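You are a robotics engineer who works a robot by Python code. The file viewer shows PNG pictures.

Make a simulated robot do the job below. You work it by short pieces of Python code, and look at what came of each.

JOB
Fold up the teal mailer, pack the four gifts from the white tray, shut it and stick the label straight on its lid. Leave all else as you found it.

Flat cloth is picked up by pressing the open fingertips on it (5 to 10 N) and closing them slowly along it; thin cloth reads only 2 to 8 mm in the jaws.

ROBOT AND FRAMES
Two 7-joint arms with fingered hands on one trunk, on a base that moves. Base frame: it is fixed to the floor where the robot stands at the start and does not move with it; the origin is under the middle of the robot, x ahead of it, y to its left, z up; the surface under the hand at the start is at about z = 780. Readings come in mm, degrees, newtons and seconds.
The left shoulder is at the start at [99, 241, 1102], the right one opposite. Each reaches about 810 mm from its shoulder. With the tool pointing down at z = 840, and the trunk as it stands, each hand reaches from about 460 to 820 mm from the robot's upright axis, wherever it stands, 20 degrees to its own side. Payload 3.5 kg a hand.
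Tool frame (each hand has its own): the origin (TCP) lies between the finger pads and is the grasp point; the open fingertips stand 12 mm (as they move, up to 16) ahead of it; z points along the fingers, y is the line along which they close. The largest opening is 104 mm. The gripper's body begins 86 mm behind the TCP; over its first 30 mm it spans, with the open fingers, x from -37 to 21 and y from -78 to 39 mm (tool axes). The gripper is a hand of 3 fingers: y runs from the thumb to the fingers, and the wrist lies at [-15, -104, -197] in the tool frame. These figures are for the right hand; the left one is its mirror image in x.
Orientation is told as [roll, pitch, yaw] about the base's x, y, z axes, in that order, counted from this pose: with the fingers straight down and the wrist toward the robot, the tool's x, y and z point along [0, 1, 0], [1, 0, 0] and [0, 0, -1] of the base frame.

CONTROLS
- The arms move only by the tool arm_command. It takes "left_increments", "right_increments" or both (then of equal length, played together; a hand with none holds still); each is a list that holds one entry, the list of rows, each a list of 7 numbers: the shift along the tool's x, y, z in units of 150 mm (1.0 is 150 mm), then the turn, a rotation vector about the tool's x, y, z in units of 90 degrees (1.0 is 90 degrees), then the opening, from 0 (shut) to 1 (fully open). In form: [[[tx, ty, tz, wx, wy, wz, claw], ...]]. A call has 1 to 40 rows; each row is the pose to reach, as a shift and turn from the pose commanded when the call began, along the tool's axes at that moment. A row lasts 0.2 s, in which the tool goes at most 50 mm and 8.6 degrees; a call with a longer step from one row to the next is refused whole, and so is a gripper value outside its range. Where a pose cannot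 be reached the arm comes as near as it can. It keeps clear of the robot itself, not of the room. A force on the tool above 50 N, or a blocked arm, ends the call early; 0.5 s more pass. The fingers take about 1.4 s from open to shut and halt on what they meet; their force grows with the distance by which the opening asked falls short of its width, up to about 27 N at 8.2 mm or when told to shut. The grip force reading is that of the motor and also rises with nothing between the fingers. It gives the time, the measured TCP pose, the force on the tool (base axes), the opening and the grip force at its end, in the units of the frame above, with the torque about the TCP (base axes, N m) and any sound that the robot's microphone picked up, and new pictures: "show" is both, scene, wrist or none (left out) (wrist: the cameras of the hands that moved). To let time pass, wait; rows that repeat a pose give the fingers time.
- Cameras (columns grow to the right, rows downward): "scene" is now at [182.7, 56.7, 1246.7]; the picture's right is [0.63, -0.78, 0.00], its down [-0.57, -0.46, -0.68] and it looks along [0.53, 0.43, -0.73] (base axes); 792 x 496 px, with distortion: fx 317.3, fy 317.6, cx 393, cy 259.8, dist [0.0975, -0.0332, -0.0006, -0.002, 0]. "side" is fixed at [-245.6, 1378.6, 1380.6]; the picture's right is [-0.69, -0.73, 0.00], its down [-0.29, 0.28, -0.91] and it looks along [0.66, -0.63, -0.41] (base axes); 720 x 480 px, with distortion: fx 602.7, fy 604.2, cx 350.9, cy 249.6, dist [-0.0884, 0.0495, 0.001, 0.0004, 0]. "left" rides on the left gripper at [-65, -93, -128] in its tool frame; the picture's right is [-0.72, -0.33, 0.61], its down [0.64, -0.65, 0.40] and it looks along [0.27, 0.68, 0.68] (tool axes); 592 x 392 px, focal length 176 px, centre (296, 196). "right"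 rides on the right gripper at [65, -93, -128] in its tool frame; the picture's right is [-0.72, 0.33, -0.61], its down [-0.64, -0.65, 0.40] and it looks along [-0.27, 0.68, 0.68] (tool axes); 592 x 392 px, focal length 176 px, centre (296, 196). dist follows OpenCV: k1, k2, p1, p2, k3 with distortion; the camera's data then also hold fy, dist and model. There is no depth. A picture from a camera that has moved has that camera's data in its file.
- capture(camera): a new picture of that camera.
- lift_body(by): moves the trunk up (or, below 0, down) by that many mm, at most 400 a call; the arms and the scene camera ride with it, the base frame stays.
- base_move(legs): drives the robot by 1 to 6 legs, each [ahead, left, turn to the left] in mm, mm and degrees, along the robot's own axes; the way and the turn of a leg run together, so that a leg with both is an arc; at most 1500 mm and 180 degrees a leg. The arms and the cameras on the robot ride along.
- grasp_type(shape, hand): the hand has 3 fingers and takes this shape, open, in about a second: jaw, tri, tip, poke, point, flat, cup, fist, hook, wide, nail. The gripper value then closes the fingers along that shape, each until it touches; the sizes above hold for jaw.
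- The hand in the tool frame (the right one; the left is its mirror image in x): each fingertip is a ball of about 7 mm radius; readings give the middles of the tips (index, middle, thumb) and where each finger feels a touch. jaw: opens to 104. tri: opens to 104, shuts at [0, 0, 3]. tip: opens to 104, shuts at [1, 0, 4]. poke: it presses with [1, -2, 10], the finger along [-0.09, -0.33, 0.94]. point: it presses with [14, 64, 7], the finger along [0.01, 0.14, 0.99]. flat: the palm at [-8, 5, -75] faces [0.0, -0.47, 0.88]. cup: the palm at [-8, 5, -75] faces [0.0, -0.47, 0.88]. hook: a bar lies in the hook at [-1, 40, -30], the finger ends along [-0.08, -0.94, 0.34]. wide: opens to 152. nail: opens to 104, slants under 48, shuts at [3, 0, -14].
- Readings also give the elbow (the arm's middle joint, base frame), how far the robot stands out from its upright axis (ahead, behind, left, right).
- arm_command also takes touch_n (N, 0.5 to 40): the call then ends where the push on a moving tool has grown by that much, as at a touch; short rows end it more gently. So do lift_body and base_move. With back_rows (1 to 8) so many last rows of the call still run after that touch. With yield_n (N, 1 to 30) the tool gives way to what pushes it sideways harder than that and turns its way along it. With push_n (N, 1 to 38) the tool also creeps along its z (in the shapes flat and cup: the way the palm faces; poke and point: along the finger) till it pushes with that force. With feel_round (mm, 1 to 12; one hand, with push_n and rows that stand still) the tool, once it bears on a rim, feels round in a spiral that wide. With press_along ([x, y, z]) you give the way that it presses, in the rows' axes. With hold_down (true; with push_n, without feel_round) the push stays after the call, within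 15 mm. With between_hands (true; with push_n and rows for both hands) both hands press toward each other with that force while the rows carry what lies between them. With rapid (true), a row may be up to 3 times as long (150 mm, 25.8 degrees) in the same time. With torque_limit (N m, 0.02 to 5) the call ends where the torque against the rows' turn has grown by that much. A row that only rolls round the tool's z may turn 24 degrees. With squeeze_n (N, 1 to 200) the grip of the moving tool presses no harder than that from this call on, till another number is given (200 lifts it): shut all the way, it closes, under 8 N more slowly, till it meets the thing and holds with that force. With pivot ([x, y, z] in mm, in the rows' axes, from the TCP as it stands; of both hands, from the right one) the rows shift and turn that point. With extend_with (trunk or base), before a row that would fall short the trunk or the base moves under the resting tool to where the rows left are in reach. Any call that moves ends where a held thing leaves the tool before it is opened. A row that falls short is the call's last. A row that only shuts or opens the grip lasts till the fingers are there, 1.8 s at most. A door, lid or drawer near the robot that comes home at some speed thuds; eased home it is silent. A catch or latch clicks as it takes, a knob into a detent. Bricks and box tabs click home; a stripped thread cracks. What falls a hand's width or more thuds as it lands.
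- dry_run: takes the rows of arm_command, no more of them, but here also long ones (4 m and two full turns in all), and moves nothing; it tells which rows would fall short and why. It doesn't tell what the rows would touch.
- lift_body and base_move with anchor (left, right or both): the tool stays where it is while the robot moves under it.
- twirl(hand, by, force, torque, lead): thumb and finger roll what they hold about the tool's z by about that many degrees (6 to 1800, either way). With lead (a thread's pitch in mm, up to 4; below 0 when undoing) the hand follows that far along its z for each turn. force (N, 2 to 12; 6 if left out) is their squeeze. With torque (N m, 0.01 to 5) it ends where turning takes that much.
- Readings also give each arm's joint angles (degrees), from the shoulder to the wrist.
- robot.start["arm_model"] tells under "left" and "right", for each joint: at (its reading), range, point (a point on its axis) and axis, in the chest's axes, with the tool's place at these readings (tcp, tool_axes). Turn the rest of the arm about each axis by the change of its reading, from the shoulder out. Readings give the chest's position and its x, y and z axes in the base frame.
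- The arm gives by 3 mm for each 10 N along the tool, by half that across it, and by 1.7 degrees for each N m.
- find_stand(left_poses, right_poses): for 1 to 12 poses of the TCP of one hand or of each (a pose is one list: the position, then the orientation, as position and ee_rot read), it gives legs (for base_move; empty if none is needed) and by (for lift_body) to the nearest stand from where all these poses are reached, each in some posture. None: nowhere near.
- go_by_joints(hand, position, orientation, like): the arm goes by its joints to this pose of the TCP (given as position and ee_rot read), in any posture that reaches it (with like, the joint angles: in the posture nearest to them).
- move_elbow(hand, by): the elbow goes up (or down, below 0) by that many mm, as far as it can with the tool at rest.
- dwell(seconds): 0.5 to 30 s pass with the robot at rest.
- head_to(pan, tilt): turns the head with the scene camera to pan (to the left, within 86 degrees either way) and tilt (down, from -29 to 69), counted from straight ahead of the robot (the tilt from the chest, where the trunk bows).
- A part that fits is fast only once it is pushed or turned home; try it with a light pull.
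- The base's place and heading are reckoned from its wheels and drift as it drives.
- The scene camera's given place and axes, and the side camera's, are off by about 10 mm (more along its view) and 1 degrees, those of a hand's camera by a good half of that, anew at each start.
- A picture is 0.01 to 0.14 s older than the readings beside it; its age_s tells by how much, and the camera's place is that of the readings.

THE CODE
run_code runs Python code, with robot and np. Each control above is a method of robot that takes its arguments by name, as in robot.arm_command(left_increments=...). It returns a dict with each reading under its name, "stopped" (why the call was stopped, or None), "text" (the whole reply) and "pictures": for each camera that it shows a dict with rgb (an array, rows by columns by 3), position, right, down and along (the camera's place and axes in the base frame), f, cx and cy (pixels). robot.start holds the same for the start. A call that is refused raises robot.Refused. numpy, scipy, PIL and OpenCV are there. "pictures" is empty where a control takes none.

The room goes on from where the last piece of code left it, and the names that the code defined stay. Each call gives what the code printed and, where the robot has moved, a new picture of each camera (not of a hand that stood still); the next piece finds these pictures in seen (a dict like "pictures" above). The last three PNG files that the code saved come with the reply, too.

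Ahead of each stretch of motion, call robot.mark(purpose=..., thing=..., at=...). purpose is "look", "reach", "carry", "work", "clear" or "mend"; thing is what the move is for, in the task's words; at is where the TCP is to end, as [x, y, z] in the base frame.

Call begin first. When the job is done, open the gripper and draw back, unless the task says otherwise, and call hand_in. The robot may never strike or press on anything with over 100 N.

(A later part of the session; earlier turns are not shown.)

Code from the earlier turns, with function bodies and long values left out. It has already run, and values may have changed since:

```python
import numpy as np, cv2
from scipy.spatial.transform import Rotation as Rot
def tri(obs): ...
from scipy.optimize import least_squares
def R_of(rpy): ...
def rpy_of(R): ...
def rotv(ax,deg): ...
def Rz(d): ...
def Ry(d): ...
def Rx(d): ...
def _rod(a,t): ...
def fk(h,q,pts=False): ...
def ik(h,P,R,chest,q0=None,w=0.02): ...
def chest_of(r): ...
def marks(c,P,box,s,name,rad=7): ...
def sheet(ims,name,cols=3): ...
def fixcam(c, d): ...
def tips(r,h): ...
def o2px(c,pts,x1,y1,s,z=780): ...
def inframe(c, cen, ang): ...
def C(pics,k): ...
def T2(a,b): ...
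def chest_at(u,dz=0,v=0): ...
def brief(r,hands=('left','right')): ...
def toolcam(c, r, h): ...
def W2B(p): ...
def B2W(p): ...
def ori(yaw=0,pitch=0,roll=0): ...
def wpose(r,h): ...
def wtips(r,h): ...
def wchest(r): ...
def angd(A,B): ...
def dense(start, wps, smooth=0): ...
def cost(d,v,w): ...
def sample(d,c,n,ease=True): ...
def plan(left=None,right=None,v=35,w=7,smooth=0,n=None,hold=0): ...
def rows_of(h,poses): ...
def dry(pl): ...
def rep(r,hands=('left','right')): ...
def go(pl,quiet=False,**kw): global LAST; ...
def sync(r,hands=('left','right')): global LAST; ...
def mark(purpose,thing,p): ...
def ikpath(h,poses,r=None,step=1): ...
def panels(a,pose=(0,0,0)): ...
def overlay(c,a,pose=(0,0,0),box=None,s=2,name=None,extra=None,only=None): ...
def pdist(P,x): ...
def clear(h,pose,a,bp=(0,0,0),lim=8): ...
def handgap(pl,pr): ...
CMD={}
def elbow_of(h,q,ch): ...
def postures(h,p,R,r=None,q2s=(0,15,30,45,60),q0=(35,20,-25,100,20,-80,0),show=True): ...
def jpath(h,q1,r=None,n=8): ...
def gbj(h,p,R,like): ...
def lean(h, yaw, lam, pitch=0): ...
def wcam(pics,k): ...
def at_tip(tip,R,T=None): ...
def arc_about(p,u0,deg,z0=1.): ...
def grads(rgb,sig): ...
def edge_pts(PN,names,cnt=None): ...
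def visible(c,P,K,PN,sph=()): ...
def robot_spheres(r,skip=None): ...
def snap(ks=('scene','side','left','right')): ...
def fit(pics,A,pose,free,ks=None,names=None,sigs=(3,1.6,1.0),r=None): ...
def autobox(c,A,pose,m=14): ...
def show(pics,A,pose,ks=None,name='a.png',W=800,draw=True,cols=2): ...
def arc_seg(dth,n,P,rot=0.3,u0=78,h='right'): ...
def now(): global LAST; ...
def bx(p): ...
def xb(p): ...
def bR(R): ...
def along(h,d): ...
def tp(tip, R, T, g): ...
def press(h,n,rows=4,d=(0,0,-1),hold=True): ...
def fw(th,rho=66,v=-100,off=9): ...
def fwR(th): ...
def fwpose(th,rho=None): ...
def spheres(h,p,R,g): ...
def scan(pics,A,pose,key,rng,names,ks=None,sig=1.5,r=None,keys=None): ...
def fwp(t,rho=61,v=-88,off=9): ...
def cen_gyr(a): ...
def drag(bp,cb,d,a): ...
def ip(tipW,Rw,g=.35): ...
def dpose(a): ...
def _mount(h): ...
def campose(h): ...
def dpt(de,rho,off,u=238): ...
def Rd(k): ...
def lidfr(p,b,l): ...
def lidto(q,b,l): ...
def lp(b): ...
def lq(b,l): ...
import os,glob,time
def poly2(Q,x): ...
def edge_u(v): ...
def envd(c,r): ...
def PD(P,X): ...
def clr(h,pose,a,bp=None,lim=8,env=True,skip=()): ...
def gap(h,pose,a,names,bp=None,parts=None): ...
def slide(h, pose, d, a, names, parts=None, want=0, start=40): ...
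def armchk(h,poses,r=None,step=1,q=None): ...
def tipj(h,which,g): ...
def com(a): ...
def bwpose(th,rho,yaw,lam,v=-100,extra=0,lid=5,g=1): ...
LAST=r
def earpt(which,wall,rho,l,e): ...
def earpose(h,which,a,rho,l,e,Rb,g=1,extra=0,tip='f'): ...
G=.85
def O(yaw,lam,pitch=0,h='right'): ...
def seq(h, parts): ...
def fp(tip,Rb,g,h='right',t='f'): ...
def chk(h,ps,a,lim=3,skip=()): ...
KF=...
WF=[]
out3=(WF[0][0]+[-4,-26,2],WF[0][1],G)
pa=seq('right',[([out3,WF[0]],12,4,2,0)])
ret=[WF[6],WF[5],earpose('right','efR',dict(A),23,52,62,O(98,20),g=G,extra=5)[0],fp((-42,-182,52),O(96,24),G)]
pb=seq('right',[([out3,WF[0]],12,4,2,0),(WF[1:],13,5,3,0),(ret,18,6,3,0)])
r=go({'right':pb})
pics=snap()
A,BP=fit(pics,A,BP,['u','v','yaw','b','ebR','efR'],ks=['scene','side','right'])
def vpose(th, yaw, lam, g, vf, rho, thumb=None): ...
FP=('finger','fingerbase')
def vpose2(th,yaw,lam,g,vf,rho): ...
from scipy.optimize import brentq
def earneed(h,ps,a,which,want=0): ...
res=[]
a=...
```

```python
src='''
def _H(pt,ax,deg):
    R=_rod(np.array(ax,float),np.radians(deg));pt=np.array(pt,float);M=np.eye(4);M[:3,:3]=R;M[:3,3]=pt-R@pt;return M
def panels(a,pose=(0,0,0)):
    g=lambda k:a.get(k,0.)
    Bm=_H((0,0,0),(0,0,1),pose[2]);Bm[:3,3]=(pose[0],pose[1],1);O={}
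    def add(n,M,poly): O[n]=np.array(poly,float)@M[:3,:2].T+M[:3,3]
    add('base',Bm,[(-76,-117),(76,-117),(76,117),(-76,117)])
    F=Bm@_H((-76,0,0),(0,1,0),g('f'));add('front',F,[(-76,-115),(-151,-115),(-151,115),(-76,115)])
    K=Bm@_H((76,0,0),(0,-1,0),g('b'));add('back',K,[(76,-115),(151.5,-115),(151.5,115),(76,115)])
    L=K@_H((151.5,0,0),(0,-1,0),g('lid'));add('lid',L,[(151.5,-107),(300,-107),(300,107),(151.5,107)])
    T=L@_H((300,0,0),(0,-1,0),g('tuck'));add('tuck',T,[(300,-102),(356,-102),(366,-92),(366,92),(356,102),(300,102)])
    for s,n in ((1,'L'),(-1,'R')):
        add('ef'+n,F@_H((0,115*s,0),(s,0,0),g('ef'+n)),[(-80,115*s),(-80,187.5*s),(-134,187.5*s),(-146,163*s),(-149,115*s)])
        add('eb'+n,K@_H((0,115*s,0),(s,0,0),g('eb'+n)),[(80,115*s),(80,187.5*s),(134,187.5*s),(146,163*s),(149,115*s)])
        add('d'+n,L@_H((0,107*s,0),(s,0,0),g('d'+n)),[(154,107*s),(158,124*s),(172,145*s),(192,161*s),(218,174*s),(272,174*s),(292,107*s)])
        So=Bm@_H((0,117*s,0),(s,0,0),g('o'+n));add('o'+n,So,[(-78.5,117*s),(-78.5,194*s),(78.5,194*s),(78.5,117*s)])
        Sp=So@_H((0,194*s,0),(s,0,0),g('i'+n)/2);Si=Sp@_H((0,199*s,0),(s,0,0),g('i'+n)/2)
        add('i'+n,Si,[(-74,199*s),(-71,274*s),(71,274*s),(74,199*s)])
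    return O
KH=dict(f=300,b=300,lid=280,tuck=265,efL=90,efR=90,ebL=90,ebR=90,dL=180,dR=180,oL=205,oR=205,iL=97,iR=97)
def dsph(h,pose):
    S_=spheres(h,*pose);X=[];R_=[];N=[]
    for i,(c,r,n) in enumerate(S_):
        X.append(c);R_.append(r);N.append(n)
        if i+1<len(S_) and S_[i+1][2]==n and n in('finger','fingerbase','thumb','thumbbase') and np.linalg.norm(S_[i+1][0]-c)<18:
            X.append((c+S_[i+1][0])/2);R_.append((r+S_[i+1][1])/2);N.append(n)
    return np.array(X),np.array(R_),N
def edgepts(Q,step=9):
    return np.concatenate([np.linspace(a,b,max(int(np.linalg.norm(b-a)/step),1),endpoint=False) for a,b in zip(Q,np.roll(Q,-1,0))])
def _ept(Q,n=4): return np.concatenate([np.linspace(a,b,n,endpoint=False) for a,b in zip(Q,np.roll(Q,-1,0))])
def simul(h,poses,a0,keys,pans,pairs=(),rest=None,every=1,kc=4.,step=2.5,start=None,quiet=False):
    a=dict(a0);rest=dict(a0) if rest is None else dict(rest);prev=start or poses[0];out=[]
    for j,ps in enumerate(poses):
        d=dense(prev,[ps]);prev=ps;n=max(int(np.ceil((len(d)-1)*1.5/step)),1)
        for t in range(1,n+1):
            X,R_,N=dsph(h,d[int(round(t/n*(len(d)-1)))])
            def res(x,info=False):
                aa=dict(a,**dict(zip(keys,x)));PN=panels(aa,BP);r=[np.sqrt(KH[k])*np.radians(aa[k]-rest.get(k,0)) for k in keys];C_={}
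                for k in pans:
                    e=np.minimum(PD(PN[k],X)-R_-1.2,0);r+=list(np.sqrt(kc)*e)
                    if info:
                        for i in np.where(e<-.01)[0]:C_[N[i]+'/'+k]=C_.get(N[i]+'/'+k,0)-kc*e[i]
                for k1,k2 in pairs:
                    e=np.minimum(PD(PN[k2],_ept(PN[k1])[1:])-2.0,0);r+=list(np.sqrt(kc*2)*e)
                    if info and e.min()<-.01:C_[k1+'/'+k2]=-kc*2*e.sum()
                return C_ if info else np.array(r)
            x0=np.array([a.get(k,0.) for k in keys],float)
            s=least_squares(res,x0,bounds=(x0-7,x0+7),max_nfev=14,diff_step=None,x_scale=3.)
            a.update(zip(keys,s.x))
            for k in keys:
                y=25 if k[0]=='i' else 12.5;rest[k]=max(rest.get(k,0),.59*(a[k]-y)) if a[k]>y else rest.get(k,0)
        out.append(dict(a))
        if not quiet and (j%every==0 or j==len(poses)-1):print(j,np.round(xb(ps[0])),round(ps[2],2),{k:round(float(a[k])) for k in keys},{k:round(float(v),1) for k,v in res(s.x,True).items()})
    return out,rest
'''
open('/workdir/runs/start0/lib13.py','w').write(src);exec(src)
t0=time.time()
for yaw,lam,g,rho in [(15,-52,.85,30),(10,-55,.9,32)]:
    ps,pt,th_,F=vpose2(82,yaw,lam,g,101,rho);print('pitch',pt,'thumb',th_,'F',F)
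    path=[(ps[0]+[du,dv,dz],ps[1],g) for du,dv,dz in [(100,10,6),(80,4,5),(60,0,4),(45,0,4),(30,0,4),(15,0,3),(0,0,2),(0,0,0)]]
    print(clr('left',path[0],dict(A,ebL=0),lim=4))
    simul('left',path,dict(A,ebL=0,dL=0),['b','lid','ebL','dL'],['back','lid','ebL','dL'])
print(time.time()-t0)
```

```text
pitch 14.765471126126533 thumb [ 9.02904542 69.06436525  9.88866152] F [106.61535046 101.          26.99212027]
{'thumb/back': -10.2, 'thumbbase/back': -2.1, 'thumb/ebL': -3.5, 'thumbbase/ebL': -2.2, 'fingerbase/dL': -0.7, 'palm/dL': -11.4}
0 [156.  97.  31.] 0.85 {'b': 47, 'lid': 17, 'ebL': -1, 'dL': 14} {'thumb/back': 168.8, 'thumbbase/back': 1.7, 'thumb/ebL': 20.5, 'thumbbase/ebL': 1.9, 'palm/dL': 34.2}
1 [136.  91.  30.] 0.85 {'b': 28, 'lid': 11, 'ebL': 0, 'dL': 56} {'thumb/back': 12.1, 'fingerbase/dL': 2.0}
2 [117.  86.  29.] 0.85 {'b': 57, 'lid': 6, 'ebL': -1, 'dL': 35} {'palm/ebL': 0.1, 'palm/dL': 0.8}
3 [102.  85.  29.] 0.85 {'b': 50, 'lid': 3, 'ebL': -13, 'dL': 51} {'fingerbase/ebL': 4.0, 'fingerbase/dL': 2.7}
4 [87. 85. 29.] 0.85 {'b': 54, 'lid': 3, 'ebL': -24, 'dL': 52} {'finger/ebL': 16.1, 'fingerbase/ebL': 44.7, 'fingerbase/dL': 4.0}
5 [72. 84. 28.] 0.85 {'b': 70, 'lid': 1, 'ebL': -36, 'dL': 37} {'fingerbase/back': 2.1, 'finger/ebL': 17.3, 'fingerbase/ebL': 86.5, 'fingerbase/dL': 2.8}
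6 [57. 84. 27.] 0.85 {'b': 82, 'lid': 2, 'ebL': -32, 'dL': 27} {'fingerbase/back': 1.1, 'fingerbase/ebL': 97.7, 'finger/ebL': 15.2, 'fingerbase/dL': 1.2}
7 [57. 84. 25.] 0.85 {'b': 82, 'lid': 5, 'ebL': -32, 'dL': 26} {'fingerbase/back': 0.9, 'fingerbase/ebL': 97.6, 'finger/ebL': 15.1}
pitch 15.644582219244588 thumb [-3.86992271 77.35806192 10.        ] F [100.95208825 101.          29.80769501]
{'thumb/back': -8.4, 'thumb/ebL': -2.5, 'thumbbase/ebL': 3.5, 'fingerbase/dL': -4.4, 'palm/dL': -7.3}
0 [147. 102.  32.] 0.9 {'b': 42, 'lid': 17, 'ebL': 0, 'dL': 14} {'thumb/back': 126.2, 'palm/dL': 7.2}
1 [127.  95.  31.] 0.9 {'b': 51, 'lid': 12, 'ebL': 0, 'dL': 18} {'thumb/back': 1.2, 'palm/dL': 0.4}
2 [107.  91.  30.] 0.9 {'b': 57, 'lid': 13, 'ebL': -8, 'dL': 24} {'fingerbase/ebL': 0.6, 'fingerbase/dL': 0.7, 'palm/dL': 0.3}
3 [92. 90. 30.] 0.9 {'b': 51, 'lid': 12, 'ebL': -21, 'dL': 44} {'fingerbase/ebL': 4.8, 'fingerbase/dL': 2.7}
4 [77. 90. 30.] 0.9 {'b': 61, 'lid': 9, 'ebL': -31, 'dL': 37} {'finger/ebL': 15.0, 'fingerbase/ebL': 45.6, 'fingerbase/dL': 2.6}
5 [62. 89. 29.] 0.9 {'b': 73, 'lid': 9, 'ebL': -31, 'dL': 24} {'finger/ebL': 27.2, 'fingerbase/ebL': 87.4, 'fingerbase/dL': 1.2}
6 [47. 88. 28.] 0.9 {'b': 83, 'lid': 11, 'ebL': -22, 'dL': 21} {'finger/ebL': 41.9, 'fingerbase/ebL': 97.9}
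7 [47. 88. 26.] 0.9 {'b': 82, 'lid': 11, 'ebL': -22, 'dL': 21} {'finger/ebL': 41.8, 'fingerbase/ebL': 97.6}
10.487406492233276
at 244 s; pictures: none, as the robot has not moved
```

```python
def OL(yaw,lam,pitch=0): return lean('left',yaw,lam,pitch)
KBL=[(0,49,40,54,OL(-40,-46),7),(20,54,35,53,OL(-36,-45),0),(45,57,28,52,OL(-30,-44),0),(70,55,24,52,OL(-24,-44),0),(95,50,21,52,OL(-18,-44,3),0),(118,46,20,52,OL(-14,-44,5),0),(138,44,20,52,OL(-12,-44,6),0)]
WBL=[]
for e,b,rho,l,Rb,ex in KBL:
    a=dict(A);a['b']=b
    ps,a,s=earpose('left','ebL',a,rho,l,e,Rb,g=1,extra=ex);WBL.append(ps);print(e,s,np.round(xb(ps[0])),clr('left',ps,a))
o,rest=simul('left',WBL,dict(A,ebL=0,dL=0),['b','lid','ebL','dL'],['back','lid','ebL','dL'])
a1=dict(A,ebL=68,dL=0,b=45)
for yaw,lam,g,rho in [(15,-52,.9,30),(12,-56,.9,32),(18,-56,1,32)]:
    ps,pt,th_,F=vpose2(82,yaw,lam,g,101,rho);print('pitch',pt,'thumb',th_,'F',F)
    R1=OL(yaw-12,lam,pt-5)
    path=[fp((128,150,34),OL(yaw-20,lam,pt-7),1,'left','m'),fp((132,120,28),OL(yaw-15,lam,pt-6),1,'left','m'),fp((130,101,27),R1,1,'left','m'),fp((118,101,28),OL(yaw-6,lam,pt-3),(1+g)/2,'left','m'),(ps[0]+[0,0,3],ps[1],g),ps]
    for p in path[:3]:print('  ',clr('left',p,a1,lim=4))
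    simul('left',path,a1,['b','lid','ebL','dL'],['back','lid','ebL','dL'])
```

```text
0 8.8 [ 75. 208.  20.] {'finger/ebL': 6.8, 'finger/table': 2.3}
20 7.8 [ 46. 206.  36.] {'finger/ebL': 0.0, 'fingerbase/ebL': 7.2}
45 8.1 [ 19. 194.  43.] {'finger/ebL': 0.0}
70 7.4 [  0. 172.  50.] {'finger/ebL': -0.0}
95 5.6 [ -7. 143.  53.] {'finger/ebL': 0.0}
118 3.0 [ -4. 116.  50.] {'finger/ebL': 0.0}
138 0.7 [ 4. 95. 43.] {'finger/ebL': 0.0}
0 [ 75. 208.  20.] 1 {'b': 49, 'lid': 3, 'ebL': 0, 'dL': 0} {}
1 [ 46. 206.  36.] 1 {'b': 52, 'lid': 3, 'ebL': 21, 'dL': 0} {'finger/ebL': 0.5}
2 [ 19. 194.  43.] 1 {'b': 52, 'lid': 3, 'ebL': 47, 'dL': 0} {'finger/ebL': 0.8}
3 [  0. 172.  50.] 1 {'b': 50, 'lid': 3, 'ebL': 70, 'dL': 0} {'finger/ebL': 1.0}
4 [ -7. 143.  53.] 1 {'b': 48, 'lid': 3, 'ebL': 95, 'dL': 0} {'finger/ebL': 1.3}
5 [ -4. 116.  50.] 1 {'b': 46, 'lid': 3, 'ebL': 118, 'dL': 0} {'finger/ebL': 1.5}
6 [ 4. 95. 43.] 1 {'b': 43, 'lid': 3, 'ebL': 137, 'dL': 0} {'finger/ebL': 2.1}
pitch 13.912253541912024 thumb [ 5.50297647 67.69501147  9.94433076] F [108.19977937 101.          26.76944331]
   {}
   {'finger/back': -2.3, 'finger/lid': 3.9, 'thumb/ebL': 1.5, 'thumbbase/ebL': 0.5, 'finger/ebL': -2.3, 'finger/dL': -2.1, 'fingerbase/dL': 0.0}
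   {'finger/back': -8.1, 'fingerbase/back': 1.2, 'finger/lid': -5.5, 'thumbbase/ebL': -1.8, 'finger/ebL': -3.8, 'fingerbase/ebL': -2.4, 'palm/ebL': 3.7, 'finger/dL': -4.2, 'fingerbase/dL': -1.2}
0 [ 68. 152.  38.] 1 {'b': 45, 'lid': 3, 'ebL': 68, 'dL': 0} {}
1 [ 72. 116.  31.] 1 {'b': 51, 'lid': 10, 'ebL': 76, 'dL': -15} {'thumb/ebL': 0.3, 'finger/dL': 8.5, 'fingerbase/dL': 1.4}
2 [70. 94. 29.] 1 {'b': 59, 'lid': 0, 'ebL': 101, 'dL': 30} {'thumb/ebL': 1.1, 'fingerbase/dL': 4.8}
3 [61. 88. 28.] 0.95 {'b': 67, 'lid': 0, 'ebL': 110, 'dL': 9} {'finger/back': 0.3, 'fingerbase/back': 6.0, 'thumb/ebL': 1.8, 'finger/ebL': 0.3, 'fingerbase/ebL': 5.9, 'fingerbase/dL': 5.9}
4 [56. 83. 28.] 0.9 {'b': 80, 'lid': 2, 'ebL': 100, 'dL': 7} {'fingerbase/back': 3.9, 'thumbbase/ebL': 3.7, 'fingerbase/ebL': 3.9, 'fingerbase/dL': 2.3}
5 [56. 83. 25.] 0.9 {'b': 80, 'lid': 3, 'ebL': 100, 'dL': 11} {'fingerbase/back': 3.7, 'thumb/ebL': 1.1, 'thumbbase/ebL': 4.4, 'fingerbase/ebL': 3.7}
pitch 15.659668340157772 thumb [-2.63875626 73.87968757 10.        ] F [101.34819548 101.          29.75202577]
   {}
   {'finger/back': -2.2, 'finger/ebL': -2.2, 'finger/dL': -0.6, 'fingerbase/dL': 1.2}
   {'finger/back': -8.1, 'fingerbase/back': 1.5, 'finger/lid': -4.9, 'thumbbase/ebL': -5.8, 'finger/ebL': -6.0, 'fingerbase/ebL': -1.7, 'finger/dL': -3.6, 'fingerbase/dL': -1.9}
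0 [ 68. 156.  36.] 1 {'b': 45, 'lid': 3, 'ebL': 68, 'dL': 0} {}
1 [ 72. 120.  29.] 1 {'b': 48, 'lid': 4, 'ebL': 68, 'dL': 1} {'finger/dL': 0.8}
2 [70. 98. 27.] 1 {'b': 57, 'lid': 3, 'ebL': 89, 'dL': 13} {'thumb/ebL': 0.9, 'fingerbase/dL': 4.6}
3 [61. 92. 27.] 0.95 {'b': 65, 'lid': 3, 'ebL': 101, 'dL': 1} {'finger/back': 1.4, 'thumb/ebL': 1.4, 'finger/ebL': 1.4}
4 [48. 87. 29.] 0.9 {'b': 82, 'lid': 3, 'ebL': 69, 'dL': 1} {'finger/back': 1.3, 'fingerbase/back': 0.1, 'finger/ebL': 1.3, 'fingerbase/ebL': 0.8}
5 [48. 87. 26.] 0.9 {'b': 82, 'lid': 3, 'ebL': 69, 'dL': 1} {'finger/back': 1.3, 'fingerbase/back': 0.2, 'finger/ebL': 1.3, 'fingerbase/ebL': 0.9}
pitch 14.069098120109656 thumb [-6.04275268 59.88464584 10.        ] F [104.61608011 101.          29.29275454]
   {}
   {'finger/back': -1.9, 'thumb/ebL': 1.7, 'thumbbase/ebL': 0.7, 'finger/ebL': -1.9, 'finger/dL': -0.7, 'fingerbase/dL': 2.1}
   {'finger/back': -8.1, 'fingerbase/back': 1.7, 'finger/lid': -5.0, 'thumbbase/ebL': -2.8, 'finger/ebL': -5.9, 'fingerbase/ebL': -2.7, 'finger/dL': -3.1, 'fingerbase/dL': -0.8}
0 [ 68. 149.  38.] 1 {'b': 45, 'lid': 3, 'ebL': 68, 'dL': 0} {}
1 [ 72. 114.  31.] 1 {'b': 47, 'lid': 4, 'ebL': 72, 'dL': 1} {'thumbbase/ebL': 0.2, 'finger/dL': 0.9}
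2 [70. 92. 29.] 1 {'b': 57, 'lid': 1, 'ebL': 101, 'dL': 17} {'thumb/ebL': 1.3, 'fingerbase/dL': 6.3}
3 [60. 86. 28.] 1.0 {'b': 67, 'lid': 3, 'ebL': 93, 'dL': 3} {'finger/back': 0.8, 'fingerbase/back': 0.5, 'thumbbase/ebL': 3.3, 'finger/ebL': 0.8, 'fingerbase/ebL': 0.5}
4 [48. 80. 29.] 1 {'b': 82, 'lid': 3, 'ebL': 78, 'dL': 3} {'finger/back': 0.1, 'fingerbase/back': 7.0, 'finger/ebL': 0.1, 'fingerbase/ebL': 8.6}
5 [48. 80. 26.] 1 {'b': 82, 'lid': 3, 'ebL': 78, 'dL': 3} {'finger/back': 0.1, 'fingerbase/back': 7.1, 'finger/ebL': 0.1, 'fingerbase/ebL': 8.6}
at 244 s; pictures: none, as the robot has not moved
```

```python
a1=dict(A,ebL=68,dL=0,b=45)
psV,pt,th_,F=vpose2(82,12,-56,.9,101,32)
def fl(p,R,g): return fp(p,R,g,'left','m')
path=[fl((122,150,34),OL(-28,-56,0),1),fl((126,124,23),OL(-28,-58,0),1),fl((122,102,18),OL(-25,-58,0),1),fl((110,101,24),OL(-18,-58,4),1),fl((101,101,28),OL(-6,-57,9),1),fl((99,101,30),OL(5,-56,13),.97),(psV[0]+[0,0,3],psV[1],.9),psV]
for p in path:print('  ',clr('left',p,a1,lim=4,skip=('back','lid','dL','ebL')))
print(clr('left',path[0],a1),clr('left',path[1],a1))
simul('left',path,a1,['b','lid','ebL','dL'],['back','lid','ebL','dL'])
armchk('left',WBL+path,q=np.array([35,30,-25,80,90,-70,-20.]))
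```

```text
{}
   {}
   {}
   {}
   {}
   {'thumb/base': 3.7}
   {'thumb/base': 3.1}
   {'thumb/base': 0.1, 'thumb/table': 2.3}
{} {'finger/back': -1.4, 'finger/ebL': -1.4, 'finger/dL': 0.9, 'fingerbase/dL': 0.9}
0 [ 68. 175.  45.] 1 {'b': 45, 'lid': 3, 'ebL': 68, 'dL': 0} {}
1 [ 72. 150.  34.] 1 {'b': 46, 'lid': 3, 'ebL': 68, 'dL': 0} {'finger/back': 0.1, 'finger/ebL': 0.1}
2 [ 67. 125.  29.] 1 {'b': 50, 'lid': 4, 'ebL': 68, 'dL': 2} {'fingerbase/dL': 0.6}
3 [ 52. 117.  31.] 1 {'b': 61, 'lid': 3, 'ebL': 68, 'dL': 0} {'finger/back': 0.8, 'finger/ebL': 0.5}
4 [ 41. 105.  30.] 1 {'b': 75, 'lid': 3, 'ebL': 68, 'dL': 0} {'finger/back': 1.3, 'finger/ebL': 1.3}
5 [41. 93. 28.] 0.97 {'b': 81, 'lid': 3, 'ebL': 68, 'dL': 0} {'finger/back': 1.6, 'finger/ebL': 1.6}
6 [48. 87. 29.] 0.9 {'b': 82, 'lid': 3, 'ebL': 69, 'dL': 0} {'finger/back': 1.3, 'fingerbase/back': 0.1, 'finger/ebL': 1.3, 'fingerbase/ebL': 0.8}
7 [48. 87. 26.] 0.9 {'b': 82, 'lid': 3, 'ebL': 69, 'dL': 0} {'finger/back': 1.3, 'fingerbase/back': 0.2, 'finger/ebL': 1.3, 'fingerbase/ebL': 0.9}
0 [-11. 190.  20.] [ 41  31 -25  65  94 -80 -26] 0.0 elb [-264.  385.  178.] wr [ 14. 373. 146.] env 98 table
1 [-40. 189.  36.] [ 32  37 -21  82  94 -75 -16] 0.0 elb [-307.  411.  170.] wr [-30. 371. 164.] env 116 table
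2 [-68. 177.  43.] [ 22  40 -17  97  90 -67  -6] 0.0 elb [-349.  428.  164.] wr [-78. 358. 174.] env 123 table
3 [-87. 157.  50.] [ 14  41 -15 108  83 -61   6] 0.0 elb [-378.  432.  159.] wr [-116.  335.  181.] env 130 table
4 [-96. 128.  53.] [  8  38 -15 116  72 -55  14] 0.0 elb [-403.  419.  145.] wr [-150.  305.  178.] env 127 table
5 [-94. 100.  50.] [  6  33 -16 119  61 -52  20] 0.0 elb [-412.  396.  128.] wr [-164.  274.  172.] env 122 table
6 [-87.  80.  43.] [  6  28 -18 118  55 -51  22] 0.0 elb [-412.  375.  117.] wr [-165.  252.  163.] env 113 table
7 [-19. 157.  45.] [ 30  25  -9  78  88 -79 -10] 0.0 elb [-303.  363.  141.] wr [-24. 359. 143.] env 94 table
8 [-16. 132.  34.] [ 30  22 -11  75  87 -77 -10] 0.0 elb [-298.  346.  136.] wr [-19. 336. 126.] env 78 table
9 [-22. 107.  29.] [ 27  20 -11  80  84 -72  -6] 0.0 elb [-314.  337.  125.] wr [-35. 311. 121.] env 73 table
10 [-37. 100.  31.] [ 17  19  -8  92  81 -64  -4] 0.0 elb [-359.  335.  108.] wr [-81. 303. 115.] env 65 table
11 [-49.  88.  30.] [  5  14  -5 104  71 -52   0] 0.0 elb [-419.  311.   93.] wr [-142.  276.  107.] env 59 table
12 [-50.  76.  28.] [ -3   6  -4 110  58 -43   2] 0.0 elb [-460.  269.   88.] wr [-182.  242.  100.] env 54 table
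13 [-43.  70.  29.] [ -6   0  -4 112  51 -37   2] 0.0 elb [-477.  237.   89.] wr [-197.  217.   95.] env 54 table
14 [-43.  70.  26.] [ -6   0  -4 111  51 -36   1] 0.0 elb [-477.  238.   89.] wr [-197.  217.   92.] env 51 table
at 244 s; pictures: none, as the robot has not moved
```

```python
def sidept(s,to,ti,r,u):
    # point on inner wall r from its hinge, outer normal; s=-1 right, +1 left
    d=lambda a:np.array([0,s*np.cos(np.radians(a)),np.sin(np.radians(a))])
    p=np.array([u,117*s,1])+77*d(to)+5*d(to+ti/2)+r*d(to+ti)
    return p,d(to+ti-90)
def sidepose(h,to,ti,r,u,Rb,g,extra=0,tip='m'):
    s=1 if h=='left' else -1;n='L' if s>0 else 'R';p,m=sidept(s,to,ti,r,u);a=dict(A);a['o'+n]=to;a['i'+n]=ti
    ps=tp(p+m*8.3,Rb,tipj(h,tip,g),g);ps,sl=slide(h,ps,m,a,['i'+n],parts=FP,start=16)
    return (ps[0]+Rz(BP[2])@m*extra,ps[1],g)
def vgrip(h,Ft,Tt,zpref,tip='f'):
    # pose from finger-tip and thumb-tip places (box frame) and a preferred finger direction
    Ft=np.array(Ft,float);Tt=np.array(Tt,float);y=Ft-Tt;L=np.linalg.norm(y);y/=L;g=np.clip((L-15.1)/104,0,1)
    z=np.array(zpref,float);z=z-y*(z@y);z/=np.linalg.norm(z);R=np.c_[np.cross(y,z),y,z]
    d=tipj(h,tip,g)-tipj(h,'t',g);d/=np.linalg.norm(d)
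    ax=np.cross(d,[0,1,0]);R=R@Rot.from_rotvec(ax).as_matrix()
    return tp(Tt,R,tipj(h,'t',g),g)
def ypl(R,h='right'):
    Rb=Rz(-BP[2])@R;y=Rb[:,1];yaw=np.degrees(np.arctan2(y[1],y[0]));p=np.degrees(np.arcsin(y[2]));M=ori(yaw,p).T@Rb
    return round(yaw),round(p),round(-np.degrees(np.arctan2(M[0,2],M[2,2]))*(1 if h=='right' else -1))
KA=[(0,0,28,-59,O(90,55),.6,6),(6,5,28,-59,O(90,55),.6,0),(16,13,28,-57,O(88,55,4),.6,0),(32,23,27,-54,O(84,55,10),.6,0),(50,33,26,-50,O(78,55,17),.6,0),(68,42,25,-46,O(72,56,24),.6,0),(82,48,25,-44,O(68,57,30),.6,0)]
PA=[sidepose('right',*k) for k in KA]
a2=dict(A,b=82,ebL=70,oR=0,iR=0)
for p in PA[:3]:print(clr('right',p,a2,skip=('iR',),lim=6))
keys=['oR','iR','f','efR','ebR'];pans=['oR','iR','front','efR','ebR'];pairs=[('efR','oR'),('ebR','oR'),('efR','iR'),('ebR','iR')]
o,rest=simul('right',PA,a2,keys,pans,pairs)
for p in PA[-2:]: print(xb(p[0]+p[1]@tipj('right','m',p[2])),xb(p[0]+p[1]@tipj('right','t',p[2])),Rz(-BP[2])@p[1][:,2])
```

```text
{'finger/table': 5.9}
{}
{}
0 [ -69. -265.  -31.] 0.6 {'oR': 0, 'iR': 0, 'f': 66, 'efR': 58, 'ebR': 66} {}
1 [ -69. -268.  -12.] 0.6 {'oR': 7, 'iR': 4, 'f': 66, 'efR': 58, 'ebR': 66} {'finger/iR': 0.3}
2 [ -68. -269.    7.] 0.6 {'oR': 17, 'iR': 9, 'f': 66, 'efR': 58, 'ebR': 66} {'finger/iR': 0.7}
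3 [ -67. -256.   41.] 0.6 {'oR': 34, 'iR': 18, 'f': 66, 'efR': 58, 'ebR': 75} {'finger/iR': 1.1, 'ebR/oR': 0.3}
4 [ -67. -223.   70.] 0.6 {'oR': 52, 'iR': 29, 'f': 64, 'efR': 69, 'ebR': 82} {'finger/iR': 1.2, 'efR/oR': 0.3, 'ebR/oR': 0.4}
5 [ -65. -186.   87.] 0.6 {'oR': 68, 'iR': 41, 'f': 64, 'efR': 79, 'ebR': 86} {'finger/iR': 1.6, 'efR/oR': 0.5, 'ebR/oR': 0.5}
6 [ -64. -153.   91.] 0.6 {'oR': 83, 'iR': 43, 'f': 65, 'efR': 87, 'ebR': 89} {'finger/iR': 2.2, 'efR/oR': 0.6, 'ebR/oR': 0.5}
[ -46.         -158.44576977  108.55149032] [ -73.87031053 -220.29208403   69.46467409] [ 0.85874572 -0.03987437 -0.51084814]
[ -44.         -128.58889996  116.58074219] [ -74.28872312 -184.20505883   70.54883886] [ 0.8796145  -0.06168126 -0.47167124]
at 244 s; pictures: none, as the robot has not moved
```

```python
ZP=(.85,-.42,-.35)
KBv=[((-40,-112,116),(-92,-160,55),(.87,-.25,-.42)),((-42,-100,112),(-104,-142,44),ZP),((-36,-88,111),(-102,-135,40),ZP),((-20,-84,110),(-86,-135,39),ZP),((-4,-82,108),(-68,-135,38),ZP),((-6,-76,98),(-67,-135,37),ZP),((-10,-72,86),(-66,-135,36),ZP),((-14,-72,72),(-66,-135,35),ZP)]
PB=[vgrip('right',*k) for k in KBv]
print([ (ypl(p[1]),round(p[2],2)) for p in PB])
o2,rest2=simul('right',PB,o[-1],keys,pans,pairs,rest=rest,start=PA[-1])
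print(clr('right',PB[4],o2[4],lim=10));print(handgap(psV,PB[4]),handgap(psV,PB[-1]))
off=np.array([110,-70,0.])
def shifted(ps): return [(p+off,R,g) for p,R,g in ps]
armchk('right',shifted(PA+PB),step=2)
d=dry({'right':shifted(PA+PB)})
```

```text
[((45, 40, 52), np.float64(0.75)), ((36, 41, 56), np.float64(0.83)), ((37, 40, 57), np.float64(0.89)), ((39, 40, 59), np.float64(0.91)), ((41, 39, 60), np.float64(0.9)), ((46, 35, 63), np.float64(0.86)), ((50, 30, 66), np.float64(0.8)), ((52, 23, 67), np.float64(0.72))]
0 [ -69. -134.   86.] 0.75 {'oR': 63, 'iR': 86, 'f': 65, 'efR': 76, 'ebR': 84} {'finger/iR': 1.5, 'efR/oR': 0.4, 'ebR/oR': 0.4, 'efR/iR': 0.2}
1 [ -75. -118.   79.] 0.83 {'oR': 63, 'iR': 94, 'f': 69, 'efR': 78, 'ebR': 84} {'finger/iR': 1.9, 'efR/oR': 0.2, 'ebR/oR': 0.4, 'efR/iR': 1.3}
2 [ -71. -109.   76.] 0.89 {'oR': 64, 'iR': 97, 'f': 73, 'efR': 81, 'ebR': 85} {'finger/iR': 1.9, 'efR/oR': 0.2, 'ebR/oR': 0.4, 'efR/iR': 1.8}
3 [ -55. -107.   75.] 0.91 {'oR': 51, 'iR': 86, 'f': 71, 'efR': 73, 'ebR': 81} {'thumb/front': 0.4, 'thumb/efR': 0.4, 'efR/oR': 0.4, 'ebR/oR': 0.4}
4 [ -38. -106.   74.] 0.9 {'oR': 38, 'iR': 43, 'f': 88, 'efR': 85, 'ebR': 77} {'thumb/front': 2.6, 'thumb/efR': 2.6, 'efR/oR': 0.9, 'ebR/oR': 0.4}
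5 [ -39. -103.   68.] 0.86 {'oR': 38, 'iR': 43, 'f': 88, 'efR': 85, 'ebR': 77} {'thumb/front': 2.8, 'thumb/efR': 2.8, 'efR/oR': 1.0, 'ebR/oR': 0.4}
6 [ -40. -101.   61.] 0.8 {'oR': 38, 'iR': 43, 'f': 88, 'efR': 84, 'ebR': 77} {'thumb/front': 3.0, 'thumb/efR': 3.0, 'efR/oR': 0.9, 'ebR/oR': 0.4}
7 [ -43. -101.   54.] 0.72 {'oR': 37, 'iR': 43, 'f': 86, 'efR': 82, 'ebR': 76} {'thumb/front': 2.8, 'fingerbase/front': 1.5, 'thumb/efR': 2.8, 'efR/oR': 0.9, 'ebR/oR': 0.4}
{'thumb/front': -0.2, 'thumbbase/front': 8.2, 'thumb/efR': -0.2, 'thumbbase/efR': 8.6, 'thumb/oR': 9.4}
(146.1, 'cam', 'palm') (128.5, 'thumb', 'finger')
0 [ -62. -348.  -31.] [ 22  75 -63 100  30  17 -43] 0.1 elb [-399. -527.  293.] wr [-218. -447.   94.] env 52 label
2 [ -61. -352.    7.] [ 21  81 -60 105  37  19 -43] 0.0 elb [-406. -535.  320.] wr [-222. -454.  125.] env 67 label
4 [ -58. -306.   70.] [ 15  84 -54 120  86  22 -80] 0.0 elb [-412. -538.  333.] wr [-240. -401.  160.] env 95 label
6 [ -53. -236.   91.] [  15   69  -56  128  109   38 -108] 0.0 elb [-405. -515.  262.] wr [-258. -309.  143.] env 131 label
8 [ -63. -201.   79.] [   9   37  -58  122  104   71 -126] 0.0 elb [-418. -403.  132.] wr [-282. -161.  101.] env 118 table
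10 [ -43. -190.   75.] [  12   35  -58  118  106   68 -129] 0.0 elb [-404. -395.  128.] wr [-263. -155.   97.] env 100 table
12 [ -26. -187.   68.] [  15   36  -59  116  109   63 -132] 0.0 elb [-391. -401.  134.] wr [-247. -164.   92.] env 86 table
14 [ -30. -185.   54.] [  17   40  -61  118  116   60 -145] 0.0 elb [-385. -414.  143.] wr [-249. -174.   97.] env 91 table
DRY 15 rows: every row is in reach
right fingertips at the last pose, as now bent (base frame): [[603.0, 232.0, 848.0], [605.0, 223.0, 863.0], [550.0, 150.0, 813.0]]
at 247 s; pictures: scene, side
```

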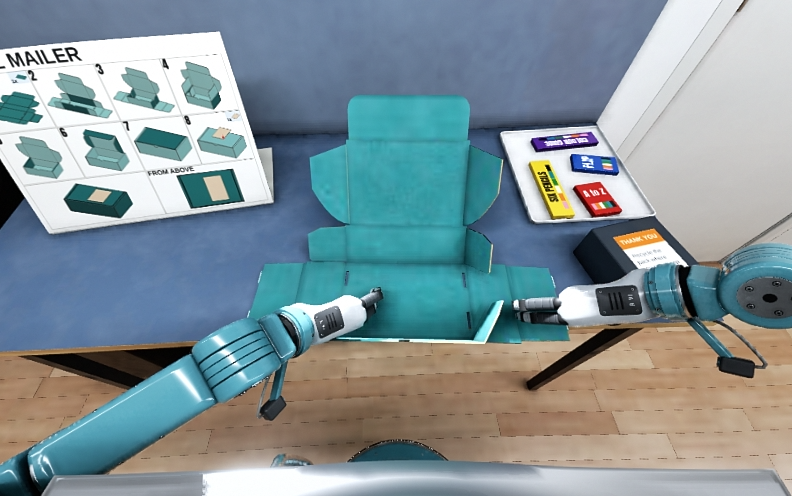

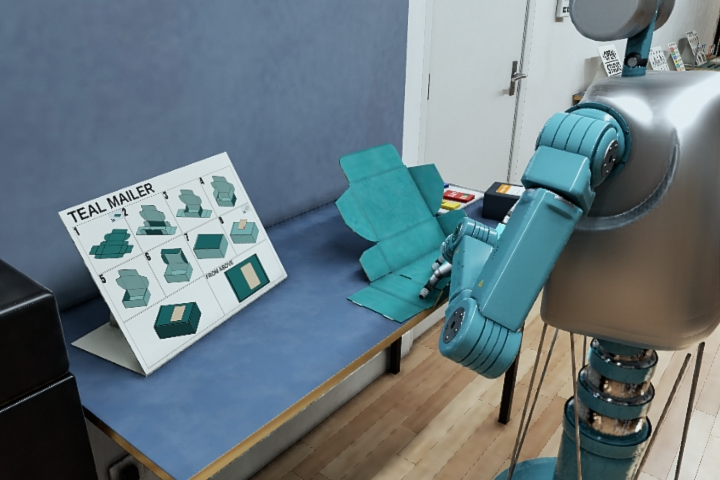

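```python
G=.85
RHr=O(88,15)@Rx(-1.5)
holdR=tp((-14,-36,19),RHr,(0,0,0),G)
wr=[(CMD['right'][0]+[4,0,56],bR(O(94,21)),G),(bx((-22,-130,116)),bR(O(90,17)),G),(bx((-14,-42,112)),holdR[1],G),(bx((-14,-36,70)),holdR[1],G),holdR]
pm,Rm=campose('left');print('left measured',pm)
CMD['left']=(pm+np.array([-1,4,-11.]),CMD['left'][1],1)
wl=[(pm+[2,4,22],CMD['left'][1],1),fp((10,130,52),OL(-62,12),1,'left'),fp((60,210,50),OL(-52,-20),1,'left'),fp((118,222,42),OL(-42,-42),1,'left'),fp((128,200,34),OL(-40,-46),1,'left')]
pl=plan(left=wl,right=wr,v=30,w=7,smooth=8)
a=dict(A,ebL=0)
print(len(pl['left']));chk('left',pl['left'][2:],a,lim=8);print('R');chk('right',pl['right'],a,lim=8)
print(min(handgap(a_,b_) for a_,b_ in zip(pl['left'],pl['right'])))
print('hold vs upright lid',clr('right',holdR,dict(A,b=86),lim=15),handgap(psV,holdR),[handgap(p,holdR)[0] for p in WBL])
armchk('right',pl['right'],step=4);armchk('left',pl['left'],step=4);d=dry(pl)
```

```text
left measured [-116.76864119   94.64394065   14.51029011]
15
  12 [ 83. 239.  38.] {'finger/ebL': 5.3}
R
  14 [-14. -36.  19.] {'thumb/base': 5.1, 'finger/base': 5.7, 'thumb/table': 7.3, 'finger/table': 7.9}
(200.8, 'finger', 'finger')
hold vs upright lid {'thumb/base': 5.1, 'finger/base': 5.7, 'thumb/table': 7.3, 'finger/table': 7.9} (44.5, 'thumb', 'finger') [175.6, 161.4, 142.8, 121.3, 98.4, 81.4, 74.1]
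0 [-142. -248.   68.] [  5  75 -19 131  84 -44 -67] 0.0 elb [-414. -531.  301.] wr [-200. -356.  255.] env 154 label
4 [-129. -193.  113.] [ 26  61 -27 136  75 -65 -44] 0.0 elb [-363. -499.  245.] wr [-179. -297.  305.] env 196 label
8 [-115.  -98.  114.] [ 39  40 -40 132  60 -78 -28] 0.0 elb [-292. -420.  188.] wr [-160. -203.  306.] env 149 label
12 [-109.  -51.   53.] [ 36  32 -48 124  49 -72 -29] 0.0 elb [-295. -382.  157.] wr [-152. -158.  245.] env 138 label
14 [-109.  -51.   19.] [ 33  32 -50 120  47 -67 -33] 0.0 elb [-309. -382.  150.] wr [-152. -158.  211.] env 141 label
0 [-116.   99.   19.] [ 13  39 -48 134   5 -58 -19] 0.0 elb [-391.  411.  140.] wr [-248.  175.  183.] env 155 table
4 [-108.  162.   54.] [ 23  49 -34 133  45 -67 -13] 0.0 elb [-354.  455.  188.] wr [-182.  243.  249.] env 192 table
8 [-72. 223.  55.] [ 29  50 -25 108  81 -72 -23] 0.0 elb [-333.  464.  207.] wr [-83. 344. 243.] env 181 table
12 [-19. 243.  48.] [ 41  40 -24  72  96 -83 -28] 0.0 elb [-277.  423.  200.] wr [  3. 412. 193.] env 145 table
14 [ -2. 220.  38.] [ 45  34 -25  61  98 -83 -28] 0.0 elb [-256.  397.  195.] wr [ 22. 404. 165.] env 117 table
DRY 15 rows: every row is in reach
left fingertips at the last pose, as now bent (base frame): [[600.0, 561.0, 815.0], [612.0, 567.0, 802.0], [516.0, 633.0, 813.0]]
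right fingertips at the last pose, as now bent (base frame): [[474.0, 367.0, 796.0], [490.0, 368.0, 800.0], [484.0, 264.0, 796.0]]
at 251 s; pictures: scene, side
```

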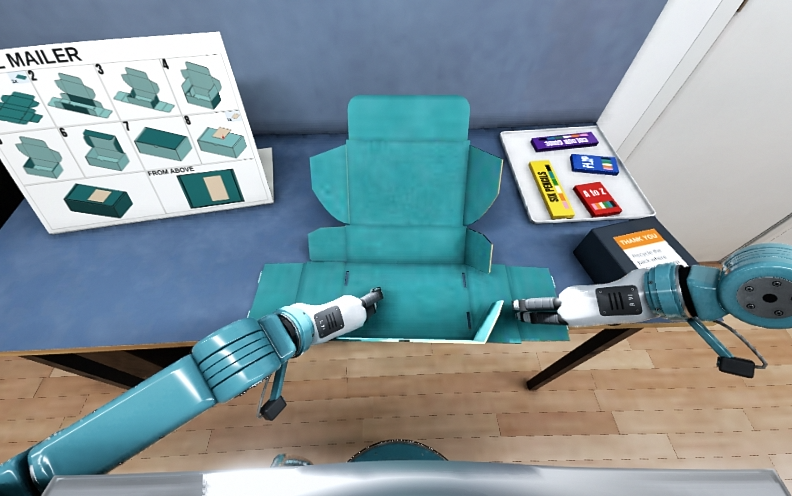

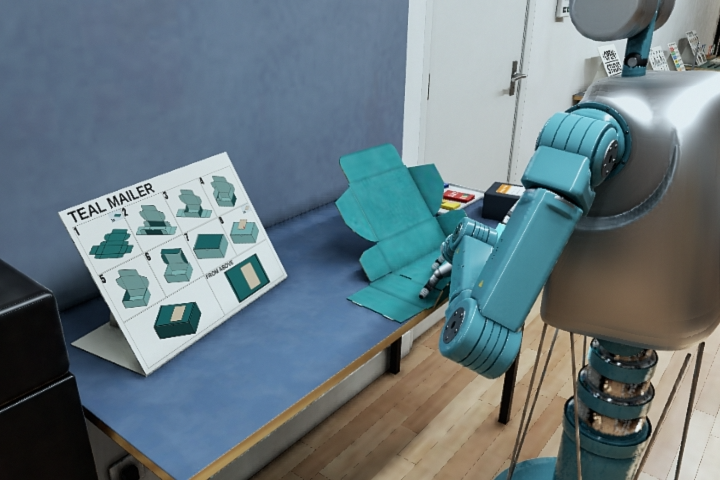

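```python
import re
def cmdfix(h):
    # true commanded pose from a dry run of a zero row (fingertips as now bent)
    r=robot.dry_run(**{h+'_increments':[[[0,0,0,0,0,0,float(CMD[h][2])]]]})
    m=re.search(h+r' fingertips at the last pose[^:]*: (\[\[.*?\]\])',r['text']);T_=B2W(np.array(eval(m.group(1))))
    Tt=np.array(LAST[h+'_fingertips']);p=(T_-Tt@CMD[h][1].T);print('cmd',h,np.round(p,1).tolist(),'was',np.round(CMD[h][0],1));return p.mean(0)
pc=cmdfix('left')
CMD['left']=(pc,CMD['left'][1],1)
wl=[(pm+[2,4,22],CMD['left'][1],1),fp((10,135,52),OL(-62,12),1,'left'),fp((62,222,50),OL(-52,-20),1,'left'),fp((124,230,42),OL(-42,-42),1,'left'),fp((130,200,34),OL(-40,-46),1,'left')]
pl=plan(left=wl,right=wr,v=28,w=7,smooth=6)
chk('left',pl['left'][2:],a,lim=8)
mark('reach','teal mailer, base (right hand) and back left ear (left hand)',holdR[0])
r=go(pl);sync(r,('left',))
mark('work','teal mailer, hold the base down',holdR[0]-[0,0,6])
r=press('right',20,rows=5)
pics=snap();A['ebL']=0.;A,BP=fit(pics,A,BP,['u','v','yaw','b','ebL'],ks=['scene','side','left']);show(pics,A,BP)
```

```text
cmd left [[-115.8, 98.6, 1.2], [-116.0, 98.7, -0.9], [-116.3, 98.3, 1.5]] was [-117.8   98.6    3.5]
  13 [ 85. 239.  38.] {'finger/ebL': 6.9}
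t 257.3 stopped: None | left joints allow a turn about the tool's z of: [20.0, -140.0] / right joints allow a turn about the tool's z of: [80.0, -230.0]
  left p [ -0.3 218.9  34.2] err [-0.2 -1.3 -4.2] 1.3 F [-0.3 -0.3  0.8] M [-0.01 -0.02 -0.03] w 97.8 0.1 
     tips [[37.7, 176.0, 35.1], [46.8, 182.9, 22.2], [-45.1, 259.1, 34.6]] q [46, 34, -28, 59, 99, -83, -28] elb [-246.  396.  198.]
  right p [-108.6  -51.5   20.6] err [ 0.4 -0.6  1.6] 0.1 F [ 0.1 -0.3 -0.3] M [ 0.01 -0.02  0.02] w 87.2 0.1 
     tips [[-110.7, -0.1, 16.4], [-93.3, -0.3, 21.2], [-110.9, -103.5, 16.2]] q [34, 32, -50, 120, 47, -66, -32] elb [-304. -383.  151.]
t 259.0 stopped: None | right joints allow a turn about the tool's z of: [80.0, -230.0]
  right p [-109.3  -49.6   14.6] err [0. 0. 0.] 0.0 F [-1.6 -1.  20.7] M [-0.32  0.12 -0.13] w 88.9 0.0 {'right_mean force': [-2.18, -0.47, 13.68], 'right_still pressing with': 20, 'right_touch': [[8.7, 55.8, 10.1], None, [2.4, -60.6, 9.3]]}
     tips [[-111.2, 1.8, 10.4], [-93.8, 1.5, 15.3], [-111.7, -104.1, 10.7]] q [33, 32, -51, 119, 46, -65, -32] elb [-308. -383.  149.]
fit {'f': 66.0, 'efL': -6.0, 'dR': 48.1, 'b': 48.7, 'lid': 3.4, 'efR': 57.7, 'ebR': 66.2, 'ebL': 0.6} [-92.66, -15.54, -2.07] 1079
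at 261 s; pictures: scene, right, left, side, a.png
```

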